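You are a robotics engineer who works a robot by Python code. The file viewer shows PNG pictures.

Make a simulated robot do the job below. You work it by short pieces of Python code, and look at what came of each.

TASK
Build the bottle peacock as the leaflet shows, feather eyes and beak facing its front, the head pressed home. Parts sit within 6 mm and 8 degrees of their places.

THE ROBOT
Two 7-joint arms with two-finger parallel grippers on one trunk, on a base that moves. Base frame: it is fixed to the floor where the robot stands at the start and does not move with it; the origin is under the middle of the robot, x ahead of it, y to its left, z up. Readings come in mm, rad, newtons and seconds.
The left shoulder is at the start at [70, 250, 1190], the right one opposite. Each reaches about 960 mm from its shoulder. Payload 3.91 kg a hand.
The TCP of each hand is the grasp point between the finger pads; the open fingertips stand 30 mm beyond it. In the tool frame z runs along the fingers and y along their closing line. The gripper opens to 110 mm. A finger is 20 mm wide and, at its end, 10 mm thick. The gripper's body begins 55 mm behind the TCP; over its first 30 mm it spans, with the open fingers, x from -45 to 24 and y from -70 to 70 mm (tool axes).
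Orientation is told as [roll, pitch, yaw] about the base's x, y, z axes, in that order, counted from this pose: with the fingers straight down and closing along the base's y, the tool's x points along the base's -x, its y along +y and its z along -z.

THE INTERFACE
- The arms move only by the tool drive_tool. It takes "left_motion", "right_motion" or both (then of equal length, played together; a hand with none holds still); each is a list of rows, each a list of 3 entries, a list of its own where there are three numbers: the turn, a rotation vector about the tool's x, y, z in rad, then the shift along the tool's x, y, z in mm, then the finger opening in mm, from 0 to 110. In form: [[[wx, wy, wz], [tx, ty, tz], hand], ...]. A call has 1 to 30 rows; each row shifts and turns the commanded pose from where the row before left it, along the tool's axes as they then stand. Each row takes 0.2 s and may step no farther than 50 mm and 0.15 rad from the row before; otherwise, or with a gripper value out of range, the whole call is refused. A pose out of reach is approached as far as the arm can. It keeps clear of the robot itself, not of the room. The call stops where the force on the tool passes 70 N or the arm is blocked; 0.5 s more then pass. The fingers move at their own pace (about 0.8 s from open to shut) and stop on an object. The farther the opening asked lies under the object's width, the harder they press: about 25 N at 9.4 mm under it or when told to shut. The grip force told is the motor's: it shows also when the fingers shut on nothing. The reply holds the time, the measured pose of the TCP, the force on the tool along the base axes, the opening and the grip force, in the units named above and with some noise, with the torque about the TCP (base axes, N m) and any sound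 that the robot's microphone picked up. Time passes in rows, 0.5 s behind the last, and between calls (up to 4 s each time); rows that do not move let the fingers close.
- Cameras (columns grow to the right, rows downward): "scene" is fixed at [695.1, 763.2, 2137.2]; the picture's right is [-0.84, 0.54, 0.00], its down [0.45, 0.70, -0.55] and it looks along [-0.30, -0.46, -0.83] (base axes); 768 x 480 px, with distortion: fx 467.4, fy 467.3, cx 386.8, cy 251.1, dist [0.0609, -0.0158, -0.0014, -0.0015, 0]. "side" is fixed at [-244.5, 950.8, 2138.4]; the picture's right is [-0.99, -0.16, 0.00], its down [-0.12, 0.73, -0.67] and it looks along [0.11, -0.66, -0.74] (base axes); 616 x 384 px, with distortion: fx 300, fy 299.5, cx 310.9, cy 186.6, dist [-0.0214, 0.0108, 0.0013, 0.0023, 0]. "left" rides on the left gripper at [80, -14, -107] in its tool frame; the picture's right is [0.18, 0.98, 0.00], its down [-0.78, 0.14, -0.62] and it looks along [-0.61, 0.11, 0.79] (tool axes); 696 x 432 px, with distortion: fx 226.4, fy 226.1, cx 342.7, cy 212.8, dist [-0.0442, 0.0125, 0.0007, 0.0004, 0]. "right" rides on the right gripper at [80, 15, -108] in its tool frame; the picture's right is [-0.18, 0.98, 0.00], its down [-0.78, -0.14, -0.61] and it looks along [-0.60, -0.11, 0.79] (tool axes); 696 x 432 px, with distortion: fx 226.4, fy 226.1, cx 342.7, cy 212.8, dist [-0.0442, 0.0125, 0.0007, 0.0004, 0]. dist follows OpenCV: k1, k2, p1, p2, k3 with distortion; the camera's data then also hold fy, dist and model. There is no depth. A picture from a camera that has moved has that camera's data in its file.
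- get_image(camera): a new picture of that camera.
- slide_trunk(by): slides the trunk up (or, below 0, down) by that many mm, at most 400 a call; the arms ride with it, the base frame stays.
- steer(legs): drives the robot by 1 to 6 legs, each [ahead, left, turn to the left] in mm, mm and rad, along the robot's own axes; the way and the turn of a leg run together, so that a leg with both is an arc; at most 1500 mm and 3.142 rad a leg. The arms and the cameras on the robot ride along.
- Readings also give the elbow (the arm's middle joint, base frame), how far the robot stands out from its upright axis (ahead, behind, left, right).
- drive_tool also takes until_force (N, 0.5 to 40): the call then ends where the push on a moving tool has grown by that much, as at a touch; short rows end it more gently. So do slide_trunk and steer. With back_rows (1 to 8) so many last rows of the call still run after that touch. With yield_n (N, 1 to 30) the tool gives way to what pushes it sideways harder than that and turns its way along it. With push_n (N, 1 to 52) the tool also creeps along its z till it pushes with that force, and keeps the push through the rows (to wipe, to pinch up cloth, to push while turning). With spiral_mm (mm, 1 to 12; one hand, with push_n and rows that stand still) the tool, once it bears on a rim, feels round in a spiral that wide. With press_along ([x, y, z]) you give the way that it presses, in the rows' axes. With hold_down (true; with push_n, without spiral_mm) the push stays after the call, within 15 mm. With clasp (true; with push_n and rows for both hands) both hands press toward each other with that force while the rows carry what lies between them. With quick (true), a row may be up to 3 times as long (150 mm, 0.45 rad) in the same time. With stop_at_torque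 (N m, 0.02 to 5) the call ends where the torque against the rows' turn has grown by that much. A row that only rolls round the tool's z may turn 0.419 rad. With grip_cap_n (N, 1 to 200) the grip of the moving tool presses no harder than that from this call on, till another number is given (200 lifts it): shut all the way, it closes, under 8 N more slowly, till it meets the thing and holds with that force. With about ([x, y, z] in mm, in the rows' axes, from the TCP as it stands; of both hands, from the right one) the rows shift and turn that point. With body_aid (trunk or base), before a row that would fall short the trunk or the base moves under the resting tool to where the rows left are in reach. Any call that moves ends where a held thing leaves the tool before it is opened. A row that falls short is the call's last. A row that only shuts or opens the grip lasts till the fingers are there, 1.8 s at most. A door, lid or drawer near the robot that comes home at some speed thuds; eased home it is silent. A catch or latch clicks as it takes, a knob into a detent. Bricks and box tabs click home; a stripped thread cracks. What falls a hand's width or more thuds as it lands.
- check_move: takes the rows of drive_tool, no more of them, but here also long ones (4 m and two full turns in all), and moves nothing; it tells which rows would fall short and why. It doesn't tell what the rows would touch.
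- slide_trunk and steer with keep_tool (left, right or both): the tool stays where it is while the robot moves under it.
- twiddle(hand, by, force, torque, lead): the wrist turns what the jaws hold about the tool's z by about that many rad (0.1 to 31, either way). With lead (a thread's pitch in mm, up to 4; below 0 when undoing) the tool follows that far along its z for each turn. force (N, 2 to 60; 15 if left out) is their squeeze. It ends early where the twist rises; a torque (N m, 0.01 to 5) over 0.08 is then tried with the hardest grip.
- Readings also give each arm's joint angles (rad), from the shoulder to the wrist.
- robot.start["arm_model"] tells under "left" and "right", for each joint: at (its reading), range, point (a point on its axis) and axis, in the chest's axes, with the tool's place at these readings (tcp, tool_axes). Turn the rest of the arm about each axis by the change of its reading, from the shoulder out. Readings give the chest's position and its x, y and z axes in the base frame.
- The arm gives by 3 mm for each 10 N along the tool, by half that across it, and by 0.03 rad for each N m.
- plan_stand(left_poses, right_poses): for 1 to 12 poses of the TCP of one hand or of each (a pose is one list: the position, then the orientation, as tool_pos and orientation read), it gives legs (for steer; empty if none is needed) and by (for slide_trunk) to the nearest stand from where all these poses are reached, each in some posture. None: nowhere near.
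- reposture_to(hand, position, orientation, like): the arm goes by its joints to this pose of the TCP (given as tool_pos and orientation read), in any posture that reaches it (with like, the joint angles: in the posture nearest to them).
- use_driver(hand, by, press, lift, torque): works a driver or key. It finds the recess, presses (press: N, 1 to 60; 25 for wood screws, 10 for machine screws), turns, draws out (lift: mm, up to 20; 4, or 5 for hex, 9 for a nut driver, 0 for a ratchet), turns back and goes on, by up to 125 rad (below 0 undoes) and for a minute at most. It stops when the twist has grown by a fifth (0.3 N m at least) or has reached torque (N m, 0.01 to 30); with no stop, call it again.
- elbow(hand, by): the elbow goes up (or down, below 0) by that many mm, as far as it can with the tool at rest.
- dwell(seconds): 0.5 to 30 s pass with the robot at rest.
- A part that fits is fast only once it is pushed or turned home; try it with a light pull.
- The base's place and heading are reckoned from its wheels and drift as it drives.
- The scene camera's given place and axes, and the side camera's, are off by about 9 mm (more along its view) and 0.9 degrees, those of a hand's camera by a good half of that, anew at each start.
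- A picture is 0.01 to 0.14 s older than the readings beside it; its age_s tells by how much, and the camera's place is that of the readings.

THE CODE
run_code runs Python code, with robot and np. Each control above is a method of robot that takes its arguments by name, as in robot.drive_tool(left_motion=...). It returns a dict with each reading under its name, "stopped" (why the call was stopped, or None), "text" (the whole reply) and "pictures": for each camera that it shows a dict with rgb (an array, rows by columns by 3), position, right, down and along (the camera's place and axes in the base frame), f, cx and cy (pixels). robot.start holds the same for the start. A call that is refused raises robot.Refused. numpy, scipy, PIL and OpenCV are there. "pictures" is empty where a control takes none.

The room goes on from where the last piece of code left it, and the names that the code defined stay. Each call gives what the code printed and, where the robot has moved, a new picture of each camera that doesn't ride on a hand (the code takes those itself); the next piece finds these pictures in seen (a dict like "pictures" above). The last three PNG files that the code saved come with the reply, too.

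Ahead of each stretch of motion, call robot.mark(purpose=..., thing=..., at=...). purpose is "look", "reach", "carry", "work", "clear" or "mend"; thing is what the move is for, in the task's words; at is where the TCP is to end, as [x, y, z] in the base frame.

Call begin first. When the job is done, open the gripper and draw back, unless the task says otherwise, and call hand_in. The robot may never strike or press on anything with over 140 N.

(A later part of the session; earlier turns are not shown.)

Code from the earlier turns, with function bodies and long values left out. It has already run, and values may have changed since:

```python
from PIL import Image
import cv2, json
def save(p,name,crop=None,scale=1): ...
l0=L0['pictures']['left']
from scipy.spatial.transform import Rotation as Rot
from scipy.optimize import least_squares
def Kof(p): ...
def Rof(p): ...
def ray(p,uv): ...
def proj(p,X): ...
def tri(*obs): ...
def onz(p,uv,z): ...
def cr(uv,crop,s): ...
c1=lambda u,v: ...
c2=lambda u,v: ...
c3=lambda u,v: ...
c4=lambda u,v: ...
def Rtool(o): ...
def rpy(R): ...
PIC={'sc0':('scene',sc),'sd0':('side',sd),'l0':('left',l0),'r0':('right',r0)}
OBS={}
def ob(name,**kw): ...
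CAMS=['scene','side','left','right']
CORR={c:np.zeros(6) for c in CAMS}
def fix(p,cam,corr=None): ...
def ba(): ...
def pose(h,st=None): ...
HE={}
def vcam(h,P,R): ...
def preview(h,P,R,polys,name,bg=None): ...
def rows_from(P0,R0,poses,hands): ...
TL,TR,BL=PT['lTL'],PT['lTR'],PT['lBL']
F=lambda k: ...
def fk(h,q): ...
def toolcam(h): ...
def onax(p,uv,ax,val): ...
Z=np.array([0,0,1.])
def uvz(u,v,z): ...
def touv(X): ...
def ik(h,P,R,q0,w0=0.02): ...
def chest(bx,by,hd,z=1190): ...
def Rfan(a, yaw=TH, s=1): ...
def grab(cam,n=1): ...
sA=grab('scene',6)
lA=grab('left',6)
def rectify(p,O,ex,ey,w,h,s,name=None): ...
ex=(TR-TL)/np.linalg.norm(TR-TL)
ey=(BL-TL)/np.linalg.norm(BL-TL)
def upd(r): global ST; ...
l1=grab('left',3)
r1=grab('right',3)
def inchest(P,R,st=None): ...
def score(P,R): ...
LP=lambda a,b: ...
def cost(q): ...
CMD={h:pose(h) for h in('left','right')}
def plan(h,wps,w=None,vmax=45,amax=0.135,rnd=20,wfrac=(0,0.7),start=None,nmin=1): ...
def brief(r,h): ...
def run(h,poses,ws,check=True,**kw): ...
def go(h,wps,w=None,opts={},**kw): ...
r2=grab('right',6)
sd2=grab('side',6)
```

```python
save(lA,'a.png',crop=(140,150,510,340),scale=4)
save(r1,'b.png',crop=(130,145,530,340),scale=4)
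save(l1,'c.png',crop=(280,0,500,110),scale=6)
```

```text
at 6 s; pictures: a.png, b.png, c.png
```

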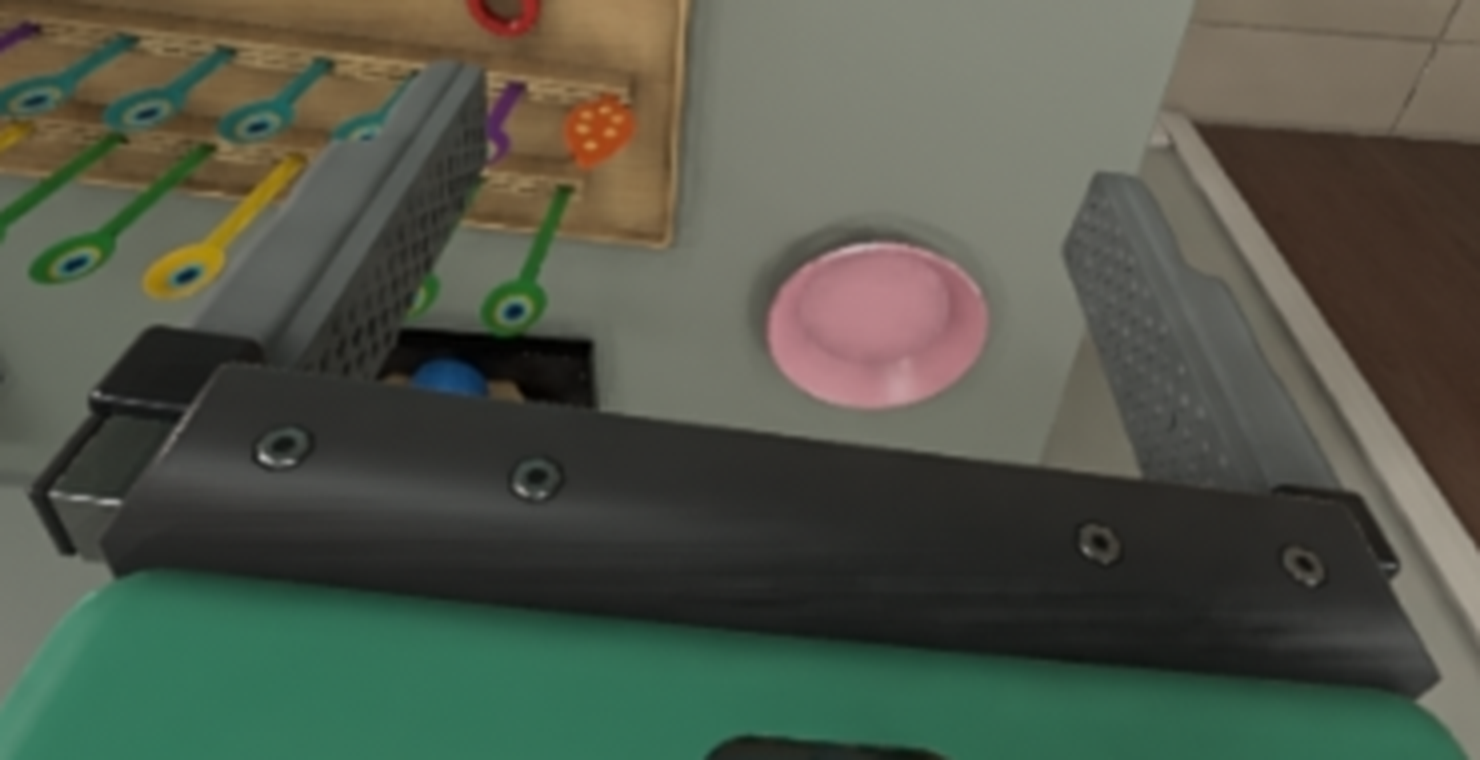

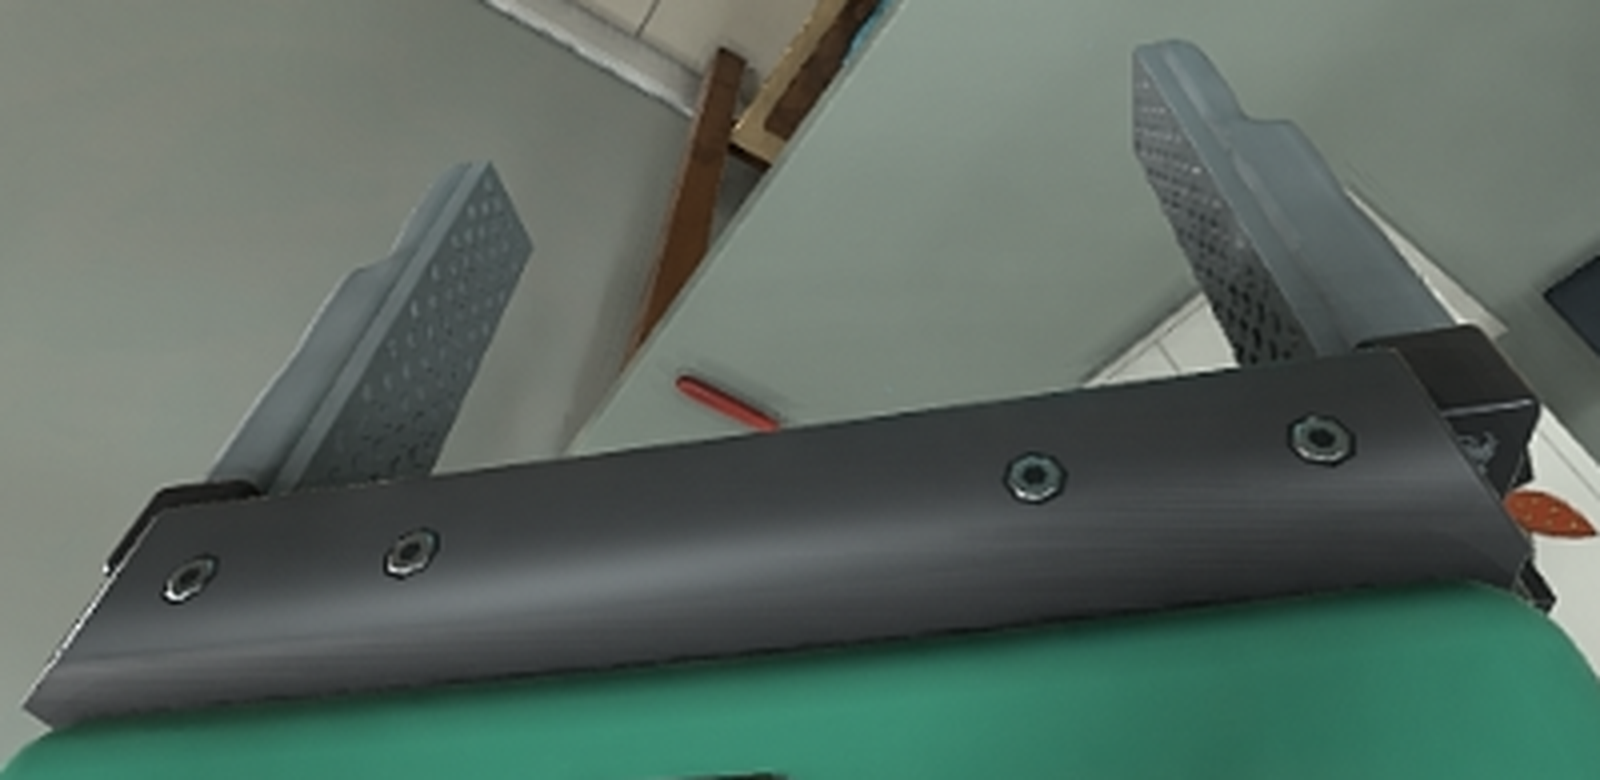

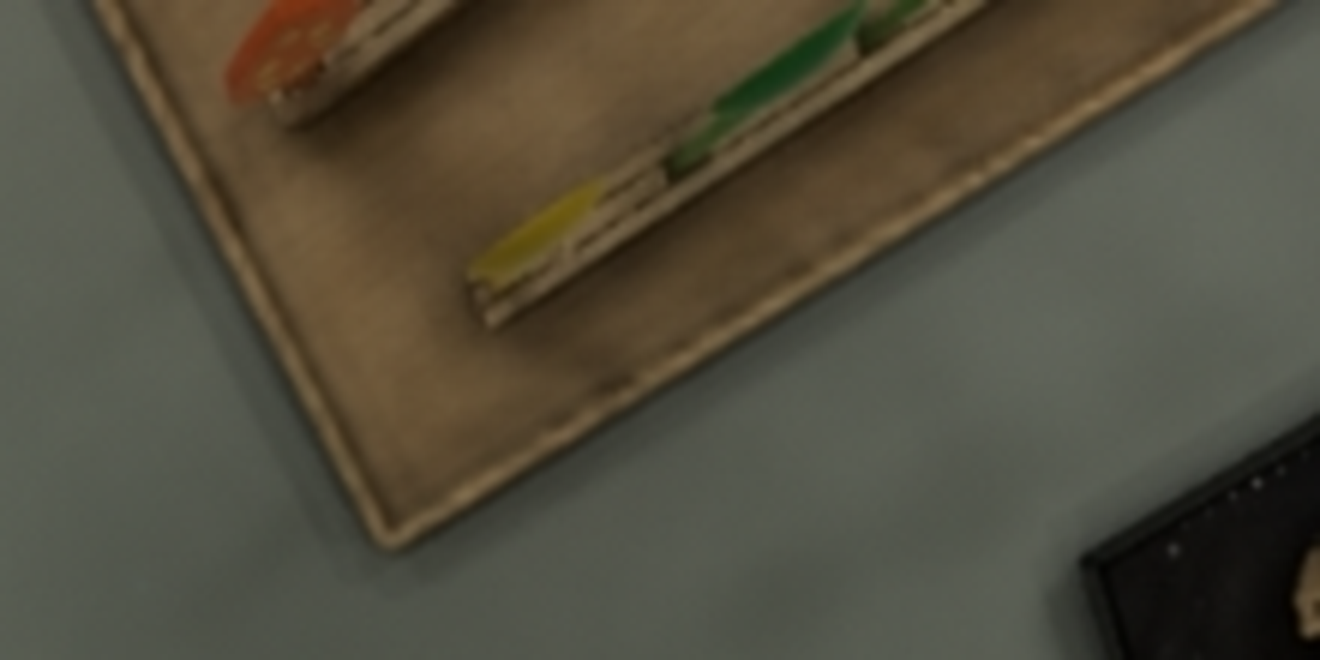

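```python
P,R=pose('right'); print(R.T@(r2['position']-P), CMD['right'][1].T@(r2['position']-CMD['right'][0]))
from scipy.sparse import lil_matrix
def pj(c,cam):
    f,fy,cx,cy,(k1,k2,p1,p2,k3)=cam['f'],cam['fy'],cam['cx'],cam['cy'],cam['dist']
    x=c[...,0]/c[...,2];y=c[...,1]/c[...,2];r2_=x*x+y*y;g=1+k1*r2_+k2*r2_*r2_
    return np.stack([f*(x*g+2*p1*x*y+p2*(r2_+2*x*x))+cx,fy*(y*g+p1*(r2_+2*y*y)+2*p2*x*y)+cy],-1)
def proj(p,X): return pj((np.array(X,float)-p['position'])@Rof(p),p)
rv=lambda w:cv2.Rodrigues(np.array(w,float))[0]
def cc(x0,y0,s): return lambda u,v:cr((u,v),(x0,y0),s)
PIC.update(l1=('left',l1),r1=('right',r1),r2=('right',r2))
a=cc(450,10,8); b=cc(510,0,7); c=cc(85,160,11); d=cc(185,262,8); e=cc(80,95,10); f_=cc(190,110,10); g=cc(280,0,6); h_=cc(470,0,9); s_=cc(120,365,10)
for n in ['b1','b2','tabL','tabR','btop']: OBS.pop(n)
ob('btop',sc0=s_(451,328),sd0=c(220,418),l1=a(1094,664),r2=h_(1125,791))
ob('bFLt',sc0=s_(925,657),l1=a(1111,82),r2=h_(1205,128),l0=f_(982,1252))
ob('bFRt',sc0=s_(603,117),l1=a(106,679),r2=h_(403,428))
ob('bBRt',sc0=s_(127,442),l1=a(254,1162),r2=h_(124,955))
ob('bBLt',sc0=s_(421,1024),sd0=c(46,738))
ob('bFRb',l1=a(80,667),r2=h_(358,390))
ob('bFLb',l1=a(1036,91),r2=h_(1147,91),sc0=s_(940,675))
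ob('sockR',l1=a(424,725),r2=h_(574,600))
ob('sockL',sc0=s_(684,587),l1=a(958,418))
ob('dot1',sc0=s_(616,173),l1=a(205,653))
ob('dot2',sc0=s_(654,797),l1=a(1037,475))
ob('dot3',sc0=s_(851,688),l1=a(1085,192),r2=h_(1128,173))
ob('dot4',l1=a(341,843),r2=h_(385,668))
for i,uv in enumerate([(610,994),(728,967),(853,925),(966,868),(1058,803)]): ob('F%d'%i,l1=a(*uv))
for i,uv in enumerate([(574,1103),(685,1091),(806,1061),(923,1019),(1016,966)]): ob('B%d'%i,l1=a(*uv))
for i,uv in enumerate([(564,914),(659,919),(748,907)]): ob('F%d'%i,r2=h_(*uv))
for i,uv in enumerate([(456,994),(540,1008),(622,1005),(700,988)]): ob('B%d'%i,r2=h_(*uv))
ob('t1',r1=b(84,225)); ob('t4',r1=b(524,957),l1=g(391,544),sc0=d(70,386))
ob('gold2',r1=b(464,291),l0=e(378,226),sc0=d(531,229))
ob('red',sc0=d(810,829),l0=f_(757,403),sd0=c(850,727)); ob('gold1',sc0=d(738,579),l0=f_(228,226),sd0=c(985,561))
ob('headtop',sc0=d(682,369),l0=e(812,292)); ob('beak',sc0=d(759,350),l0=e(818,100))
ob('crest',sc0=d(597,240),l0=e(420,223))
ob('wR_tip',r1=b(928,622),l0=e(101,737),sc0=d(297,190),l1=g(231,100))
for i,(p1,p2) in enumerate([((827,600),(181,688)),((789,561),(291,661)),((707,622),(215,653)),((725,550),(355,634)),((636,617),(279,622))]): ob('wR_d%d'%i,r1=b(*p1),l0=e(*p2))
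ob('eB6',l0=f_(785,1179),sd0=c(505,597)); ob('eB3',l0=e(1067,1239),sd0=c(668,350)); ob('eB2',l0=e(790,1210),sd0=c(719,280))
ob('eF2',l0=e(688,803),sd0=c(887,302));ob('eF3',l0=e(966,834),sd0=c(841,376));ob('eF4',l0=f_(146,716),sd0=c(795,456))
ob('rB0',l0=e(660,868),r1=b(790,672));ob('rB1',l0=e(890,893),r1=b(1092,458));ob('rF1',l0=e(676,614),r1=b(848,360));ob('rF2',l0=e(920,645),r1=b(1228,76))
ob('lTL',r2=c4(757,445));ob('lTR',r2=c4(63,714),l1=c4(198,661));ob('lBL',l1=c4(462,237))
la=cc(140,150,4); rb=cc(130,145,4)
# tool-frame features: (camera, key, sign of y, pixel)
TOOLOBS=[('left','s1',-1,la(283,447)),('left','s2',-1,la(536,478)),('left','s2',1,la(1099,543)),('left','s1',1,la(1303,565)),
 ('right','s1',-1,rb(190,579)),('right','s2',-1,rb(411,552)),('right','s2',1,rb(1035,476)),('right','s1',1,rb(1322,439)),
 ('left','r1',-1,la(219,365)),('left','r1',1,la(1345,503)),('right','r1',-1,rb(160,510)),('right','r1',1,rb(1396,349)),
 ('left','r2',-1,la(101,540)),('left','r2',1,la(1440,678)),('right','r2',-1,rb(22,708)),('right','r2',1,rb(1533,550)),
 ('left','fa',-1,la(484,67)),('left','fa',1,la(1096,173)),('right','fa',-1,rb(490,162)),('right','fa',1,rb(1135,47)),
 ('left','fb',-1,la(485,148)),('left','fb',1,la(1062,248)),('right','fb',-1,rb(534,245)),('right','fb',1,rb(1134,148))]
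TOOLPR={'s1':([24,43,-62],[2,20,20]),'s2':([24,24,-62],[2,20,20]),'r1':([24,54,-55],[1,10,1.5]),'r2':([24,54,-72],[1,10,20]),'fa':([10,54.9,30],[.7,.3,.7]),'fb':([-10,54.9,30],[.7,.3,.7])}
PRE={'l0','r0'}; PERT={}; ODO=np.zeros(3); TP={k:np.array(v[0],float) for k,v in TOOLPR.items()}; PT={}
def campose(k,C,pert,odo):
    cam,p=PIC[k]; R=p.setdefault('_R',Rof(p)) ; pos=np.array(p['position'],float)
    if k in PRE or cam in('scene','side'):
        Rz=rv([0,0,odo[2]]); R=Rz@R; pos=Rz@pos+[odo[0],odo[1],0]
    pos=pos+R@C[cam][3:]; R=R@rv(C[cam][:3])
    if pert is not None: pos=pos+pert[3:]; R=rv(pert[:3])@R
    return pos,R
def F(k):
    pos,R=campose(k,CORR,PERT.get(k),ODO); q=dict(PIC[k][1]); q.pop('_R',None); q['position']=pos; q['right'],q['down'],q['along']=R.T; return q
SIG={}
def ba(verbose=True):
    global ODO
    names=[n for n in OBS if len(OBS[n])>1]; hp=[k for k in PIC if PIC[k][0] in('left','right')]; tk=list(TP)
    X0=[tri(*[(F(k),uv) for k,uv in OBS[n].items()])[0] for n in names]
    o1=27;o2=o1+6*len(hp);o3=o2+3*len(tk)
    per={k:([j for j,n in enumerate(names) if k in OBS[n]],np.array([OBS[n][k] for n in names if k in OBS[n]])) for k in PIC}
    def res(x):
        C={c:x[6*i:6*i+6] for i,c in enumerate(CAMS)}; odo=x[24:27]; X=x[o3:].reshape(-1,3); T=dict(zip(tk,x[o2:o3].reshape(-1,3))); r=[]
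        for k,(idx,uv) in per.items():
            pert=x[o1+6*hp.index(k):o1+6*hp.index(k)+6] if k in hp else None
            if pert is not None: r+=[pert[:3]/.0015,pert[3:]/SIG.get(k,1.0)]
            if not idx: continue
            pos,R=campose(k,C,pert,odo); r.append(((pj((X[idx]-pos)@R,PIC[k][1])-uv)/.45).ravel())
        tcs={h:(HE[h][0]+HE[h][1]@C[h][3:],HE[h][1]@rv(C[h][:3])) for h in('left','right')}
        for h,key,sg,uv in TOOLOBS: r.append((pj((T[key]*[1,sg,1]-tcs[h][0])@tcs[h][1],l0)-uv)/.5)
        for k in tk: r.append((T[k]-TOOLPR[k][0])/TOOLPR[k][1])
        for c in CAMS:
            s=1 if c in('scene','side') else .55; r+=[C[c][:3]/(0.011*s),C[c][3:]/(6*s)]
        r.append(odo/[6,6,.008]); return np.concatenate(r)
    x0=np.concatenate([CORR[c] for c in CAMS]+[ODO]+[PERT.get(k,np.zeros(6)) for k in hp]+[TP[k] for k in tk]+X0)
    s=least_squares(res,x0,loss='soft_l1',f_scale=2,x_scale='jac',max_nfev=40)
    for i,c in enumerate(CAMS): CORR[c]=s.x[6*i:6*i+6]
    ODO=s.x[24:27]
    for i,k in enumerate(hp): PERT[k]=s.x[o1+6*i:o1+6*i+6]
    for i,k in enumerate(tk): TP[k]=s.x[o2+3*i:o2+3*i+3]
    for j,n in enumerate(names): PT[n]=s.x[o3+3*j:o3+3*j+3]
    sd_=np.sqrt(np.diag(np.linalg.pinv(s.jac.T@s.jac)))
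    print('cost',s.cost,'n',len(s.fun)-len(s.x),'\nleft',CORR['left'],'+-',sd_[12:18],'\nright',CORR['right'],'odo',ODO)
    for j,n in enumerate(names):
        e={k:np.round(proj(F(k),PT[n])-uv,1).tolist() for k,uv in OBS[n].items()}; m=max(np.abs(v).max() for v in e.values())
        if verbose is True or m>1.2 or (verbose and n.startswith(verbose)): print(n,PT[n].round(1),'sd',sd_[o3+3*j:o3+3*j+3].round(1),e if m>.9 else '')
    return s
s=ba(); print(TP); print(PERT)
print([(h,k,(proj(toolcam(h),TP[k]*[1,sg,1])-uv).round(1).tolist()) for h,k,sg,uv in TOOLOBS])
```

```text
[  80.643   13.209 -106.097] [  83.264   15.463 -107.601]
cost 164.06644995948162 n 151 
left [ 0.006  0.01  -0.007  1.745 -3.277 -6.117] +- [0.003 0.002 0.001 0.257 0.608 0.8  ] 
right [-0.002 -0.001  0.011  6.435 -0.17   2.953] odo [-0.013 -5.04  -0.   ]
red [697.  168.  790.8] sd [1.7 1.9 2.3] 
gold1 [676.1  63.  795.4] sd [1.9 2.5 4. ] 
gold2 [ 681.4 -127.1  789.5] sd [1.5 1.5 2.1] 
headtop [658.   -6.4 839.9] sd [1.5 1.8 2. ] 
t1 [ 607.5 -176.9  787.4] sd [1.4 1.5 2.1] {'sc0': [-0.0, 0.1], 'sd0': [0.5, -0.1], 'l0': [0.3, -0.3], 'r0': [-0.4, 1.1], 'r1': [0.0, -0.1]}
t2 [587.5 260.2 790.3] sd [1.8 2.1 2.3] 
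t3 [840.7 274.1 793.5] sd [2.  2.2 3.2] 
lTL [ 951.3 -374.1 1043.1] sd [1.9 1.1 1.4] 
lTR [ 980.6 -790.  1042.9] sd [2.3 3.5 1.6] 
lBL [ 802.1 -381.5  791.3] sd [1.6 3.4 5.3] 
btop [990.5 134.7 927.8] sd [1.6 1.8 1.7] 
bFLt [945.2 227.9 798.3] sd [1.7 2.1 2.1] {'sc0': [-0.5, 0.7], 'l1': [-0.5, -0.2], 'r2': [0.2, -0.4], 'l0': [-0.1, 3.4]}
bFRt [965.9  32.2 798.2] sd [1.6 1.6 2. ] 
bBRt [1106.7   48.   798.3] sd [2.  1.7 2.2] 
bBLt [1084.4  242.2  798.2] sd [2.9 3.  5.9] 
bFRb [965.8  32.6 782.7] sd [1.7 1.8 2.4] 
bFLb [945.2 227.6 782.8] sd [1.7 2.1 2.1] 
sockR [997.5  84.  826.2] sd [1.8 2.  2.3] 
sockL [984.1 186.2 827.4] sd [1.7 2.  2.2] 
dot1 [969.   51.9 802.5] sd [1.7 1.6 2.6] 
dot2 [1015.3  222.4  800.9] sd [1.8 2.1 2.2] 
dot3 [961.1 225.  800.1] sd [1.8 2.1 2.2] {'sc0': [0.7, -0.1], 'l1': [-0.1, -1.1], 'r2': [-0.4, 5.2]}
dot4 [1028.9   76.7  799.8] sd [2.  2.1 2.5] 
F0 [1053.2   94.9  869.1] sd [2.1 2.1 2.3] 
F1 [1049.9  110.4  881.5] sd [2.  2.2 2.3] 
F2 [1047.3  129.2  888.1] sd [2.  2.2 2.3] 
B0 [1081.2   90.5  862.9] sd [2.2 2.2 2.4] 
B1 [1080.   105.8  875.8] sd [2.2 2.2 2.4] 
B2 [1078.9  124.9  883.2] sd [2.2 2.3 2.4] 
B3 [1076.5  144.2  887.4] sd [2.3 2.4 2.4] 
t4 [ 863.5 -162.3  786.8] sd [1.7 1.5 2.6] {'r1': [0.3, -1.4], 'l1': [-1.3, 0.8], 'sc0': [-0.1, 0.4]}
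beak [628.   -6.1 825. ] sd [1.8 3.3 4.7] 
crest [661.3 -81.8 830.2] sd [1.8 3.4 4. ] 
wR_tip [ 752.  -136.   879.4] sd [1.6 1.5 1.8] {'r1': [-0.6, 0.6], 'l0': [-0.3, 0.4], 'sc0': [-0.9, -0.1], 'l1': [3.9, -10.0]}
wR_d0 [ 749.6 -135.1  861.2] sd [1.6 1.5 1.9] 
wR_d1 [ 750.2 -128.   844.8] sd [1.6 1.5 1.9] 
wR_d2 [ 750.8 -142.2  845.1] sd [1.6 1.5 2. ] 
wR_d3 [ 750.6 -127.1  830.1] sd [1.6 1.5 2. ] 
wR_d4 [ 751.7 -142.9  829.3] sd [1.7 1.5 2. ] 
eB6 [792.3 208.2 928.6] sd [7.1 3.  7.6] 
eB3 [817.   40.7 908.8] sd [28.8 22.3 30.4] 
eB2 [773.3  29.1 956.7] sd [26.1 23.9 27.2] 
eF2 [743.1 -25.4 883.7] sd [15.2 18.2 21.4] 
eF3 [728.1  38.6 901.7] sd [23.  23.7 32.8] 
eF4 [729.2  85.1 896.8] sd [17.7 15.  25.3] 
rB0 [ 818.1 -106.5  802.8] sd [1.9 1.6 2.2] 
rB1 [815.1 -54.2 802.4] sd [1.9 1.6 2.2] 
rF1 [751.7 -83.6 801.3] sd [1.7 1.6 2.1] 
rF2 [749.  -31.3 802.2] sd [1.7 1.6 2.1] 
{'s1': array([ 24.019,  44.575, -63.099]), 's2': array([ 24.176,  24.415, -63.149]), 'r1': array([ 23.272,  53.678, -54.673]), 'r2': array([ 23.49 ,  53.311, -72.941]), 'fa': array([ 9.578, 54.87 , 29.556]), 'fb': array([-9.128, 55.012, 30.186])}
{'l0': array([ 0.001, -0.   , -0.   , -0.046,  0.188, -0.128]), 'r0': array([-0.   , -0.   ,  0.   ,  0.052, -0.368,  0.449]), 'l1': array([ 0.001,  0.001, -0.   ,  0.083,  1.011, -0.187]), 'r1': array([-0.   , -0.001, -0.002,  1.247, -1.759, -0.205]), 'r2': array([-0.001,  0.   ,  0.001, -1.388,  0.57 ,  0.014])}
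[('left', 's1', [0.1, -0.1]), ('left', 's2', [0.2, -0.1]), ('left', 's2', [0.0, -0.3]), ('left', 's1', [-0.0, -0.2]), ('right', 's1', [-0.1, -0.2]), ('right', 's2', [-0.0, 0.1]), ('right', 's2', [0.1, 0.3]), ('right', 's1', [0.1, 0.4]), ('left', 'r1', [0.5, -0.4]), ('left', 'r1', [-0.1, 0.2]), ('right', 'r1', [-0.1, 0.5]), ('right', 'r1', [0.2, -0.3]), ('left', 'r2', [-0.9, 0.7]), ('left', 'r2', [-0.1, -0.1]), ('right', 'r2', [-0.1, -0.1]), ('right', 'r2', [-0.7, -0.4]), ('left', 'fa', [-0.0, 0.2]), ('left', 'fa', [0.2, -0.8]), ('right', 'fa', [0.3, -0.3]), ('right', 'fa', [0.4, 0.3]), ('left', 'fb', [0.4, 2.6]), ('left', 'fb', [-0.3, -0.1]), ('right', 'fb', [-0.0, -0.2]), ('right', 'fb', [0.6, -0.4])]
at 6 s; pictures: none, as the robot has not moved
```

```python
OBS['bFLb']['l0']=OBS['bFLt'].pop('l0'); OBS['dot3'].pop('r2'); OBS['wR_tip'].pop('l1')
TOOLOBS=[t for t in TOOLOBS if not(t[0]=='left' and t[1]=='fb' and t[2]==-1)]
for n in ['eB3','eB2','eF2','eF3','eF4','eB6']: OBS['_'+n]={'l0':OBS.pop(n)['l0']}
ob('plateC',r1=c4(1245,726),sd0=c2(284,290)); ob('plateG',r1=c4(1185,610),sd0=c2(315,397),l0=c4(124,620),sc0=c1(8,660))
s=ba(('w','r','b','sock','plate'))
zt=782
print('wall',[touv(onz(F('l1'),uv,zt)).round() for uv in[c4(1392,141),c4(1185,241),c4(1030,318),c4(870,394),c4(640,507)]])
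print('plate',touv(PT['plateC']),touv(PT['plateG']))
d1=PT['t2']-PT['t1'];d2=PT['t3']-PT['t4'];d3=PT['bFLt']-PT['bFRt']
print('yaws',[np.degrees(np.arctan2(-d[0],d[1])) for d in(d1,d2,d3,PT['sockL']-PT['sockR'],PT['bBLt']-PT['bBRt'])])
TY=np.radians(2.9); TU=np.array([np.cos(TY),np.sin(TY),0]);TV=np.array([-np.sin(TY),np.cos(TY),0])
def onplane(p,uv,X0,n):
    o,d=ray(p,uv); return o+d*((X0-o)@n)/(d@n)
tuv=lambda X:np.array([X@TU,X@TV,X[2]]).round(1)
print('rack',[tuv(PT[k]) for k in('wR_tip','rF1','rF2','rB0','rB1')])
print('B eyes',[tuv(onplane(F('l0'),uv,PT['rB0'],TU)) for uv in[e(219,1146),e(510,1181),e(790,1210),e(1067,1239),f_(785,1179)]])
print('B tops',[tuv(onplane(F('l0'),uv,PT['rB0'],TU)) for uv in[e(90,1190),e(393,1224),e(690,1250),f_(765,1240)]])
print('B roots',[tuv(onz(F('l0'),uv,802.5)) for uv in[e(660,868),e(890,893),e(1115,917),f_(238,796),f_(912,872)]])
print('F eyes',[tuv(onplane(F('l0'),uv,PT['rF1'],TU)) for uv in[e(403,768),e(688,803),e(966,834),f_(146,716),f_(420,745)]])
print('F tops',[tuv(onplane(F('l0'),uv,PT['rF1'],TU)) for uv in[e(280,795),e(580,830),e(872,868),f_(962,826)]])
print('F roots',[tuv(onz(F('l0'),uv,802.5)) for uv in[e(425,588),e(676,614),e(920,645),e(1160,678),f_(308,555),f_(790,612),f_(1025,640)]])
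```

```text
cost 46.48340787900311 n 145 
left [ 0.009  0.009 -0.006  1.849 -2.968 -6.411] +- [0.003 0.002 0.001 0.256 0.59  0.806] 
right [-0.     0.001  0.009  6.208 -0.031  2.68 ] odo [ 0.252 -4.829  0.002]
red [694.6 169.8 791.9] sd [1.7 1.7 2.2] 
btop [990.  134.3 927.5] sd [1.5 1.7 1.6] 
bFLt [944.7 227.7 798.5] sd [1.6 2.  2. ] 
bFRt [965.3  31.9 797.6] sd [1.6 1.5 2. ] 
bBRt [1106.5   47.8  797.6] sd [2.  1.7 2.2] 
bBLt [1084.8  242.3  797. ] sd [2.9 2.9 5.8] 
bFRb [965.1  32.  782.5] sd [1.7 1.8 2.3] 
bFLb [944.6 227.8 782. ] sd [1.7 1.9 1.9] 
sockR [996.7  83.4 826.1] sd [1.8 2.  2.3] 
sockL [983.8 186.3 826.6] sd [1.7 1.9 2.1] 
beak [626.1  -4.6 825.6] sd [1.7 3.2 4.7] 
wR_tip [ 748.6 -131.6  881.2] sd [1.3 1.2 1.7] 
wR_d0 [ 746.9 -131.3  863. ] sd [1.4 1.2 1.8] 
wR_d1 [ 747.3 -124.3  846.8] sd [1.4 1.2 1.8] 
wR_d2 [ 748.  -138.4  847. ] sd [1.4 1.2 1.9] 
wR_d3 [ 747.7 -123.4  832.3] sd [1.4 1.2 1.9] 
wR_d4 [ 748.8 -139.1  831.4] sd [1.4 1.2 1.9] 
rB0 [ 814.6 -102.5  805.2] sd [1.7 1.3 2.1] 
rB1 [811.4 -50.4 804.9] sd [1.7 1.4 2.1] 
rF1 [748.4 -79.9 803.8] sd [1.5 1.3 2. ] 
rF2 [745.6 -27.8 804.7] sd [1.5 1.4 2. ] 
plateC [1183.2 -377.4 1055.1] sd [4.7 1.7 2.5] 
plateG [1182.6 -342.9  943.2] sd [2.5 1.7 2.3] 
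wall [array([1162.,  292.,  782.]), array([1164.,  145.,  782.]), array([1167.,   -7.,  782.]), array([1165., -197.,  782.]), array([1169., -561.,  782.])]
plate [1134.647 -505.005 1055.06 ] [1137.809 -470.57   943.237]
yaws [np.float64(2.654371751848479), np.float64(2.8861773560899904), np.float64(6.027807457757179), np.float64(7.165638971851591), np.float64(6.3585347320821715)]
rack [array([ 741. , -169.3,  881.2]), array([ 743.4, -117.7,  803.8]), array([743.2, -65.5, 804.7]), array([ 808.4, -143.6,  805.2]), array([807.9, -91.4, 804.9])]
B eyes [array([ 808.4, -152.7,  915.6]), array([808.4, -97.7, 917. ]), array([808.4, -44.9, 916.9]), array([808.4,   7.9, 916.9]), array([808.4, 166.8, 918.3])]
B tops [array([ 808.4, -163. ,  931.2]), array([ 808.4, -108.2,  932.1]), array([808.4, -54.8, 930.9]), array([808.4, 167.4, 936. ])]
B roots [array([ 810.7, -146.4,  802.5]), array([810.6, -93.9, 802.5]), array([810.4, -42.2, 802.5]), array([811.7,   9.1, 802.5]), array([812. , 167.2, 802.5])]
F eyes [array([ 743.4, -120.2,  875.9]), array([743.4, -66.9, 877.1]), array([743.4, -14.9, 877.1]), array([743.4,  38. , 877.3]), array([743.4,  89.8, 876.7])]
F tops [array([ 743.4, -131.8,  889.7]), array([743.4, -77.8, 890.2]), array([743.4, -23.6, 892.1]), array([743.4, 195.6, 883.7])]
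F roots [array([ 744.7, -171.3,  802.5]), array([ 744. , -118.7,  802.5]), array([744.7, -67.4, 802.5]), array([746.1, -16.5, 802.5]), array([745.7,  37. , 802.5]), array([745.9, 141.8, 802.5]), array([745.9, 193.6, 802.5])]
at 6 s; pictures: none, as the robot has not moved
```

```python
def tr(u,v,z): return u*TU+v*TV+z*Z
RT=Rtool([0,0,TY+np.pi/2])
def truepose(h,p): 
    R=Rof(p)@HE[h][1].T; return p['position']-R@HE[h][0],R
CMD['left']=truepose('left',l1); print(CMD['left'][0],pose('left')[0])
NP=[1]
def look(h='left',n=4,name=None):
    p=grab(h,n); NP[0]+=1; k=name or h[0]+str(NP[0]+1); PIC[k]=(h,p); SIG[k]=0.5
    P,R=truepose(h,p); p['tool']=(P,R)
    print(k,'cam-derived TCP',P.round(1),'- cmd',(P-CMD[h][0]).round(1),'rot',Rot.from_matrix(R@CMD[h][1].T).as_rotvec().round(4),'- reading',(P-pose(h)[0]).round(1)); return k
tgt=tr(742.5,-170,945)
robot.mark(purpose='reach',thing='the right wing',at=tgt.round().tolist())
r=go('left',[(tr(750,-170,1015),RT),(tgt,RT)],w=24)
k=look(); save(PIC[k][1],'l.png',scale=2)
```

```text
[ 874.071 -175.935 1143.71 ] [ 873.9 -174.1 1143. ]
left t 11.0 stop: None pos [ 750.5 -132.6  945.2] err [ 0.4 -0.4  0.2] rot err [-0.002 -0.001 -0.003] F [0.6, 1.2, 0.3] T [0.01, 0.01, -0.03] w 24.2 grip 0.1 q [ 1.38  1.09 -1.51  2.23 -1.72  1.54  0.28]
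    ["left joints allow a turn about the tool's z of: [3.142, -2.618]"]
l3 cam-derived TCP [ 750.9 -131.3  944.7] - cmd [ 0.8  0.9 -0.3] rot [-0.002 -0.004 -0.004] - reading [ 0.4  1.3 -0.5]
at 11 s; pictures: scene, side, l.png
```

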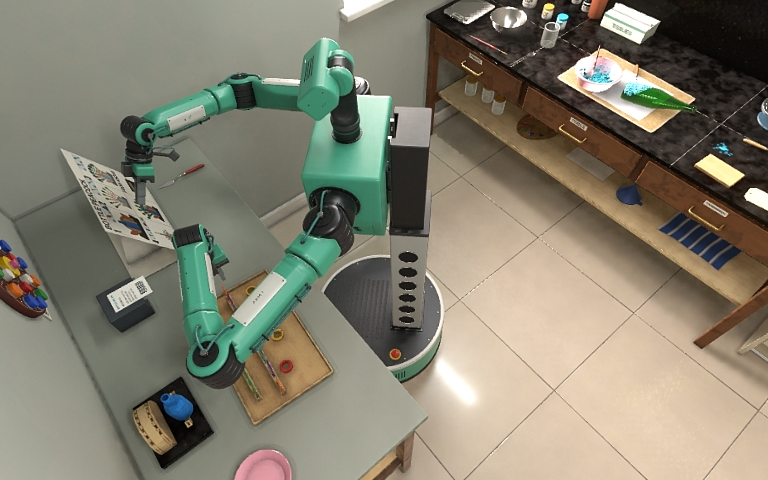

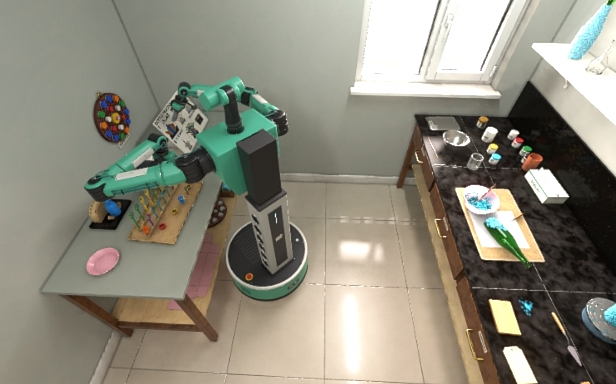

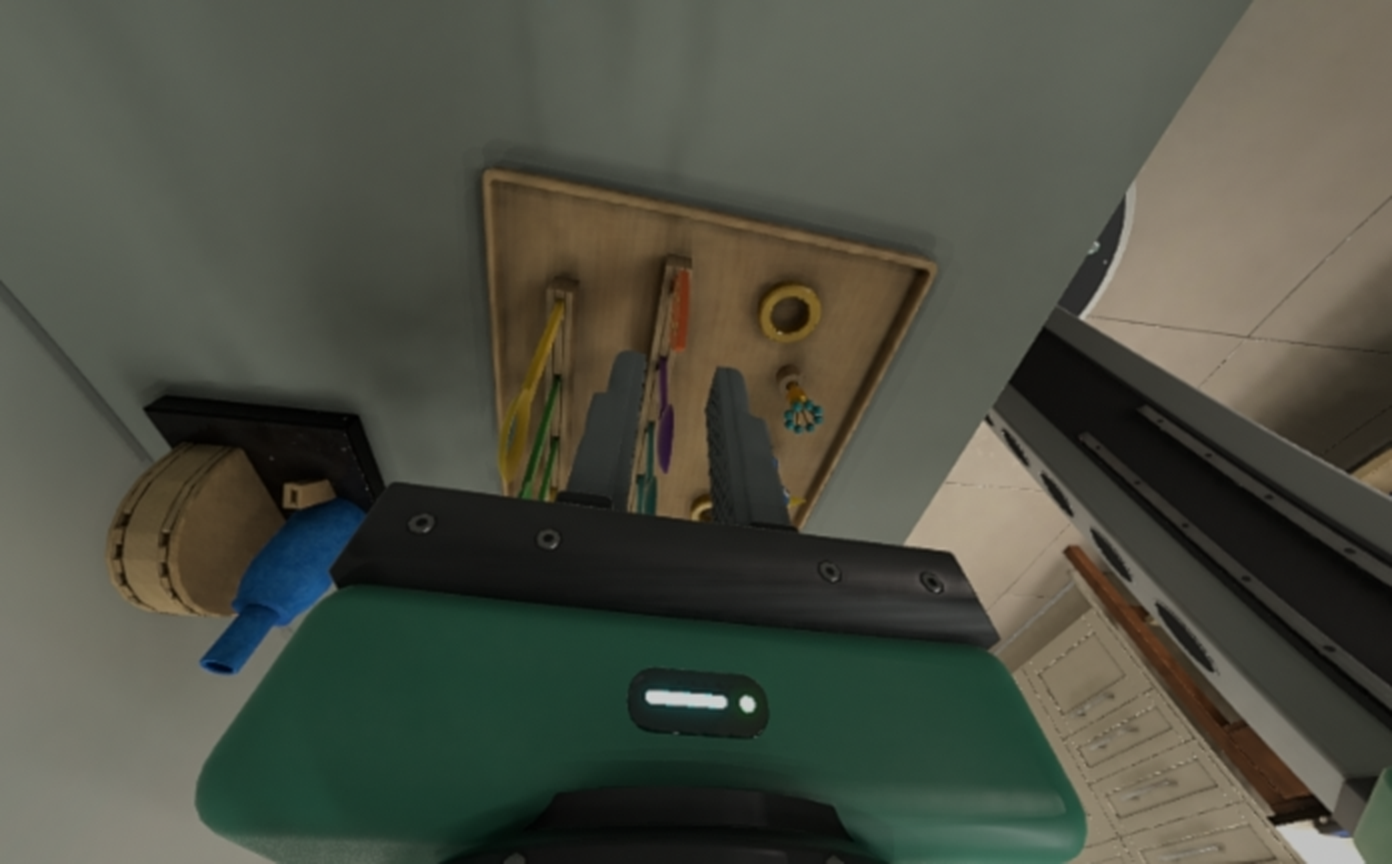

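```python
def zoom(k,crop,s,name,marks=[],lines=[],gain=1.0):
    p=F(k) if isinstance(k,str) else k
    im=Image.fromarray(np.clip(p['rgb']*gain,0,255).astype(np.uint8)).crop(crop); im=np.array(im.resize((int(im.width*s),int(im.height*s)),Image.BICUBIC))
    tf=lambda X:(proj(p,X)-crop[:2]+.5)*s-.5
    for X in marks:
        u,v=np.round(tf(X)).astype(int); cv2.drawMarker(im,(int(u),int(v)),(255,0,255),cv2.MARKER_CROSS,11,1)
    for pl in lines: cv2.polylines(im,[np.round(tf(np.array(pl))*16).astype(np.int32)],False,(0,255,255),1,cv2.LINE_AA,4)
    Image.fromarray(im).save(name)
zoom('l3',(235,75,475,265),6,'a.png',gain=1.6)
zoom('l3',(45,185,205,345),8,'b.png',gain=1.8)
zoom('l3',(305,120,375,245),11,'c.png',gain=1.6,marks=[PT['wR_tip'],PT['rF1'],PT['rF2']])
```

```text
at 11 s; pictures: a.png, b.png, c.png
```

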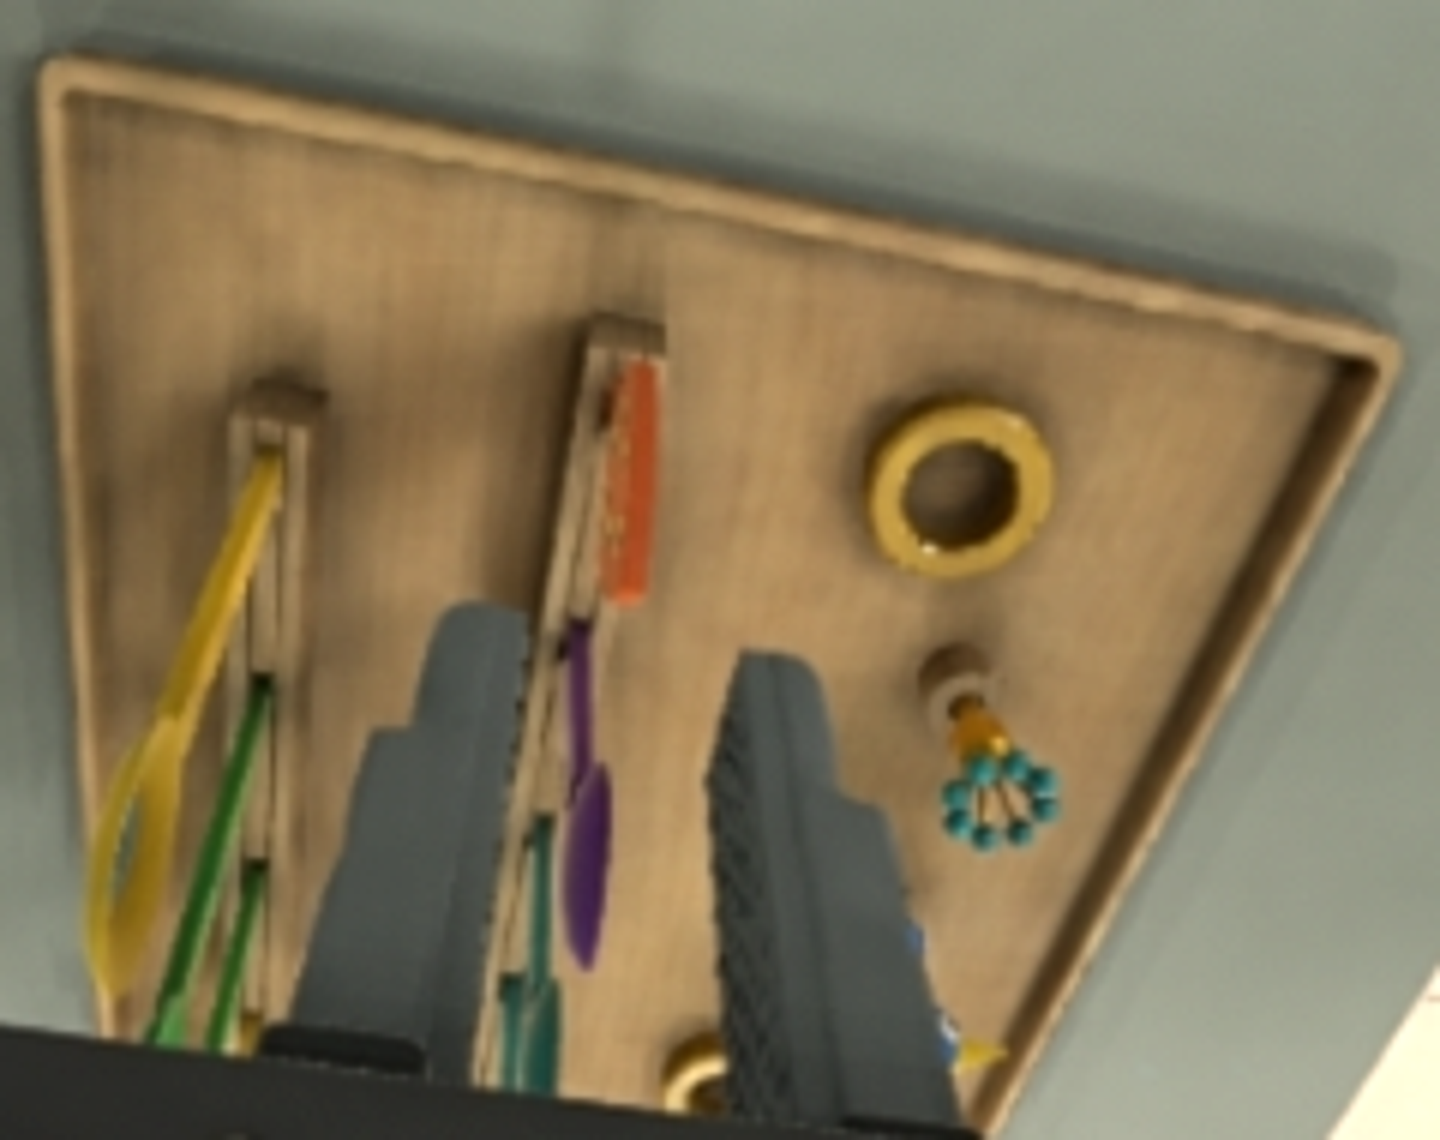

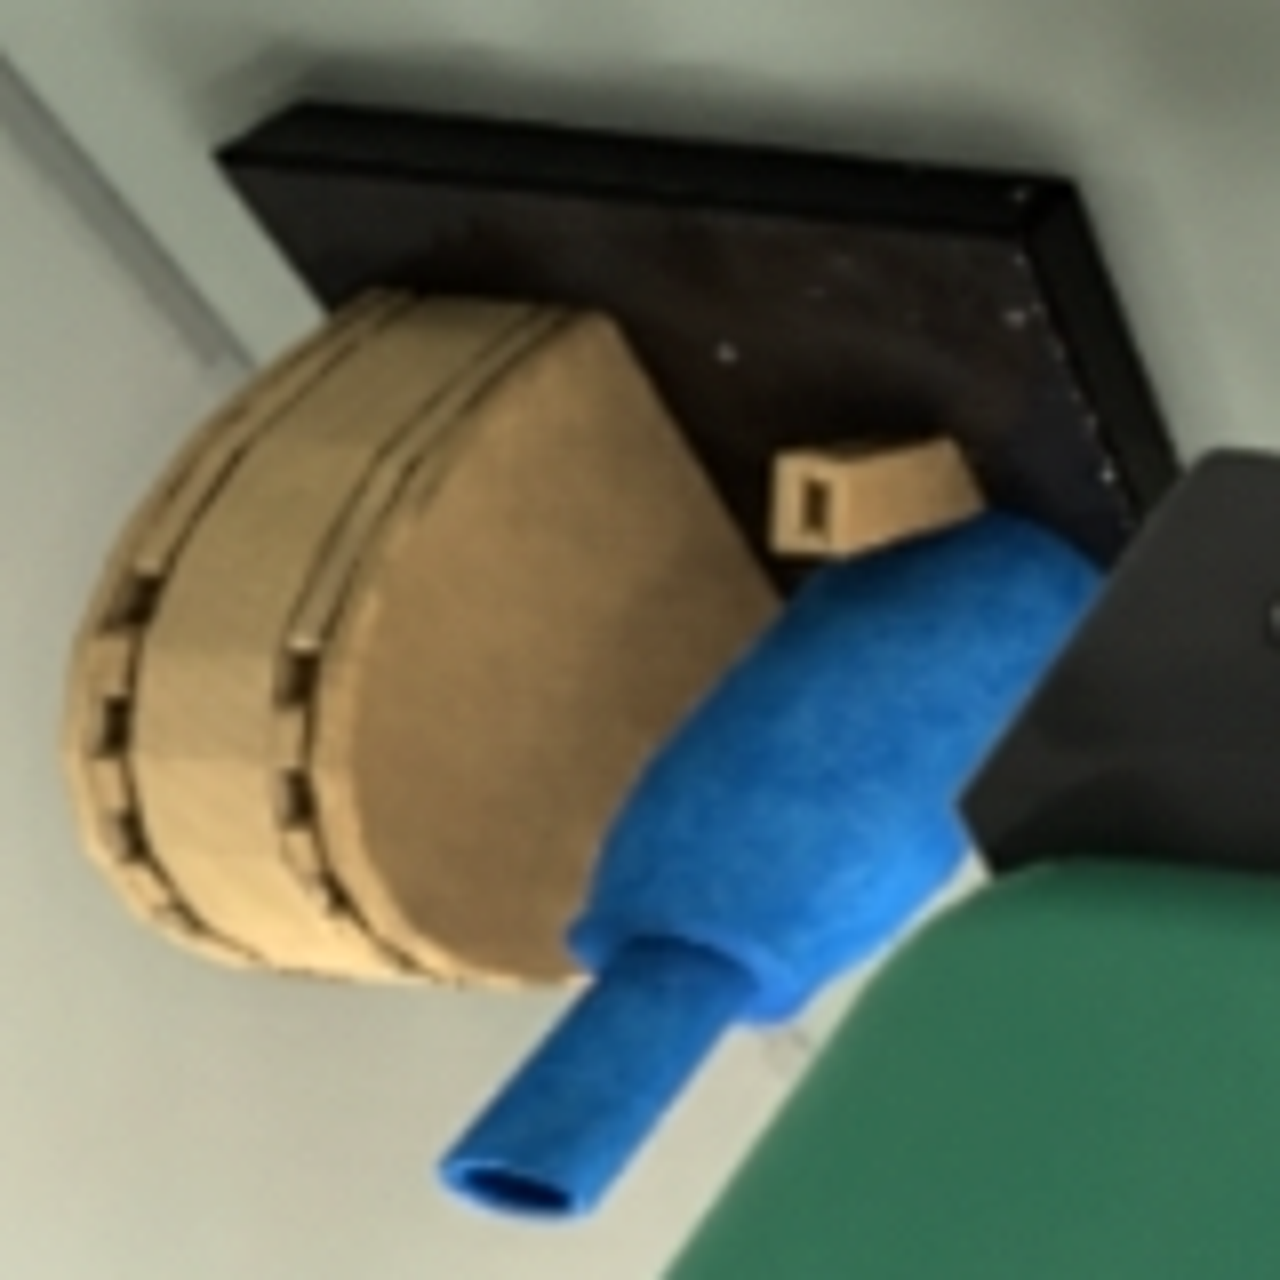

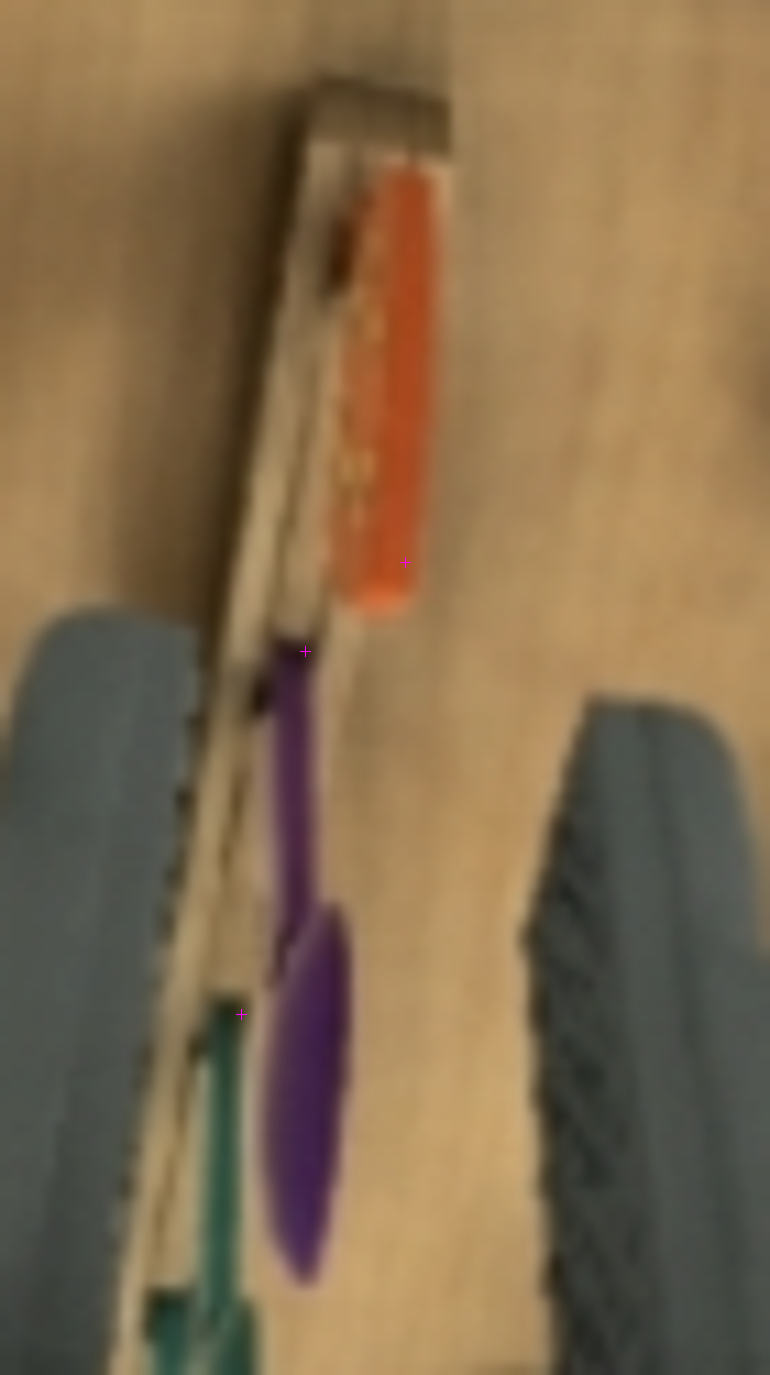

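```python
a=cc(235,75,6); b=cc(45,185,8); c=cc(305,120,11)
ob('t4',l3=a(54,72)); ob('t1',l3=a(1387,349)); ob('gold2',l3=a(960,495)); ob('crest',l3=a(1001,802)); ob('beak',l3=a(1007,1054))
ob('bBRt',l3=b(216,155)); ob('bFRt',l3=b(1022,238)); ob('bFRb',l3=b(1076,183)); ob('dot4',l3=b(727,352)); ob('dot1',l3=b(1017,317)); ob('sockR',l3=b(816,503)); ob('btop',l3=b(515,1190))
ob('F0',l3=b(296,678));ob('F1',l3=b(294,798));ob('B0',l3=b(136,600));ob('B1',l3=b(113,725))
ob('wR_tipc',l3=c(378,605),l0=e(101,737),sc0=d(297,190)); OBS.pop('wR_tip')
for k in('l1','r1','r2','l0','r0'): SIG[k]=0.6
s=ba(('w','r','b','sock','F','B','gold','head','crest')); print(PERT)
print(tuv(PT['wR_tipc']), tuv(onz(F('l3'),c(378,605),881)))
print('rack top',[tuv(onz(F('l3'),uv,804.5)) for uv in[c(307,145),c(455,160),c(290,640),c(228,998),c(175,1293),a(230,422),a(310,425),a(268,447),a(262,676),a(254,860)]])
print('purple',tuv(onz(F('l3'),c(305,1283),880)),tuv(onz(F('l3'),c(335,905),876)))
```

```text
cost 58.139111814377756 n 177 
left [ 0.012  0.011 -0.006  1.657 -2.758 -6.746] +- [0.002 0.002 0.001 0.221 0.54  0.695] 
right [0.003 0.    0.01  6.342 0.231 2.371] odo [ 0.731 -1.772  0.002]
red [694.5 172.6 790.5] sd [1.2 1.2 2. ] 
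gold1 [674.   67.1 794.6] sd [1.5 2.1 3.9] 
gold2 [ 678.3 -121.8  790.5] sd [0.7 0.7 1.4] 
headtop [655.8  -1.7 840. ] sd [1.  1.1 1.7] 
btop [990.6 137.  926.1] sd [1.  1.2 1.2] 
bFLt [944.7 230.9 796.9] sd [1.1 1.5 1.6] 
bFRt [965.3  34.3 796.3] sd [1.  1.1 1.5] 
bBRt [1107.2   50.   796. ] sd [1.4 1.3 1.6] 
bBLt [1085.3  245.3  795.4] sd [2.5 2.6 5.7] 
bFRb [964.8  34.3 780.2] sd [1.2 1.4 1.9] 
bFLb [944.5 230.9 780.4] sd [1.1 1.4 1.5] 
sockR [997.1  85.9 823.9] sd [1.3 1.5 1.7] 
sockL [984.  189.2 824.9] sd [1.2 1.4 1.8] 
F0 [1053.1   96.1  868. ] sd [1.5 1.5 1.5] 
F1 [1049.8  111.8  880.1] sd [1.4 1.5 1.5] 
F2 [1047.3  131.1  886.4] sd [1.6 1.8 1.9] 
B0 [1081.7   92.2  860.4] sd [1.6 1.6 1.6] 
B1 [1080.2  107.6  873.8] sd [1.6 1.6 1.5] 
B2 [1079.   126.8  881.4] sd [1.7 1.9 2. ] 
B3 [1076.7  146.2  885.6] sd [1.8 2.  2. ] 
beak [625.4  -1.4 825.8] sd [0.9 1.  1.3] 
crest [658.9 -76.1 831.5] sd [0.8 0.8 1.3] 
wR_d0 [ 747.5 -129.4  861.2] sd [0.9 0.7 1.3] 
wR_d1 [ 747.8 -122.3  844.9] sd [0.9 0.7 1.4] 
wR_d2 [ 748.6 -136.5  845.1] sd [0.9 0.7 1.4] 
wR_d3 [ 748.1 -121.4  830.3] sd [0.9 0.8 1.4] 
wR_d4 [ 749.3 -137.2  829.4] sd [0.9 0.8 1.4] 
rB0 [ 815.3 -100.5  803. ] sd [1.1 0.8 1.6] 
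rB1 [812.1 -48.2 802.9] sd [1.1 0.9 1.6] 
rF1 [748.8 -77.7 801.9] sd [0.9 0.8 1.5] 
rF2 [745.9 -25.5 803.1] sd [0.9 0.9 1.5] 
wR_tipc [ 749.1 -128.2  880.8] sd [0.6 0.7 1.2] 
{'l0': array([ 0.001,  0.   , -0.   , -0.034,  0.095, -0.292]), 'r0': array([-0.001, -0.   ,  0.   ,  0.08 , -0.148,  0.119]), 'l1': array([-0.   , -0.   ,  0.   ,  0.316,  0.043, -0.078]), 'r1': array([ 0.001, -0.   ,  0.   ,  0.302,  0.305,  0.118]), 'r2': array([ 0.   ,  0.001, -0.   , -0.409,  0.006, -0.128]), 'l3': array([-0.001, -0.   ,  0.001, -0.153, -0.232,  0.111])}
[ 741.7 -165.9  880.8] [ 742.  -165.9  881. ]
rack top [array([ 752. , -176. ,  804.5]), array([ 737.1, -177.3,  804.5]), array([ 744.9, -120.3,  804.5]), array([744.6, -68.7, 804.5]), array([744.6, -17.1, 804.5]), array([ 816.7, -149.9,  804.5]), array([ 801.7, -152.1,  804.5]), array([ 809.4, -146.2,  804.5]), array([809.5, -94.2, 804.5]), array([810.4, -42.6, 804.5])]
purple [736.  -92.5 880. ] [ 740.1 -133.8  876. ]
at 11 s; pictures: none, as the robot has not moved
```

```python
print('yellow bowl',tuv(onz(F('l3'),a(108,995),920)),tuv(onz(F('l3'),a(125,850),917)))
def sync(k): CMD[PIC[k][0]]=PIC[k][1]['tool']
sync('l3')
def shut(poses,ws,w=0,n=2):
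    return poses+[poses[-1]]*n,list(ws)+[w]*n
G=tr(744.2,-167,879)
robot.mark(purpose='reach',thing='the right wing',at=G.round().tolist())
poses,ws=plan('left',[(G,RT)],w=20,vmax=25)
r=run('left',*shut(poses,ws))
k=look(); zoom(k,(270,90,420,265),7,'a.png',gain=1.6)
```

```text
yellow bowl [ 805.4 -112.3  920. ] [ 802.9 -136.6  917. ]
left t 12.6 stop: None pos [ 750.8 -129.8  887.7] err [-0.9 -0.7  8.7] rot err [ 0.015 -0.029  0.006] F [-1.6, -1.1, 20.6] T [0.48, -0.86, -0.03] w 2.4 grip 25.1 q [ 1.3   1.07 -1.59  2.2  -1.86  1.46  0.3 ]
    ["left joints allow a turn about the tool's z of: [3.316, -2.793]"]
l4 cam-derived TCP [ 750.5 -129.7  889.5] - cmd [-1.2 -0.5 10.5] rot [ 0.015 -0.029  0.005] - reading [-0.3  0.1  1.8]
at 13 s; pictures: scene, side, a.png
```

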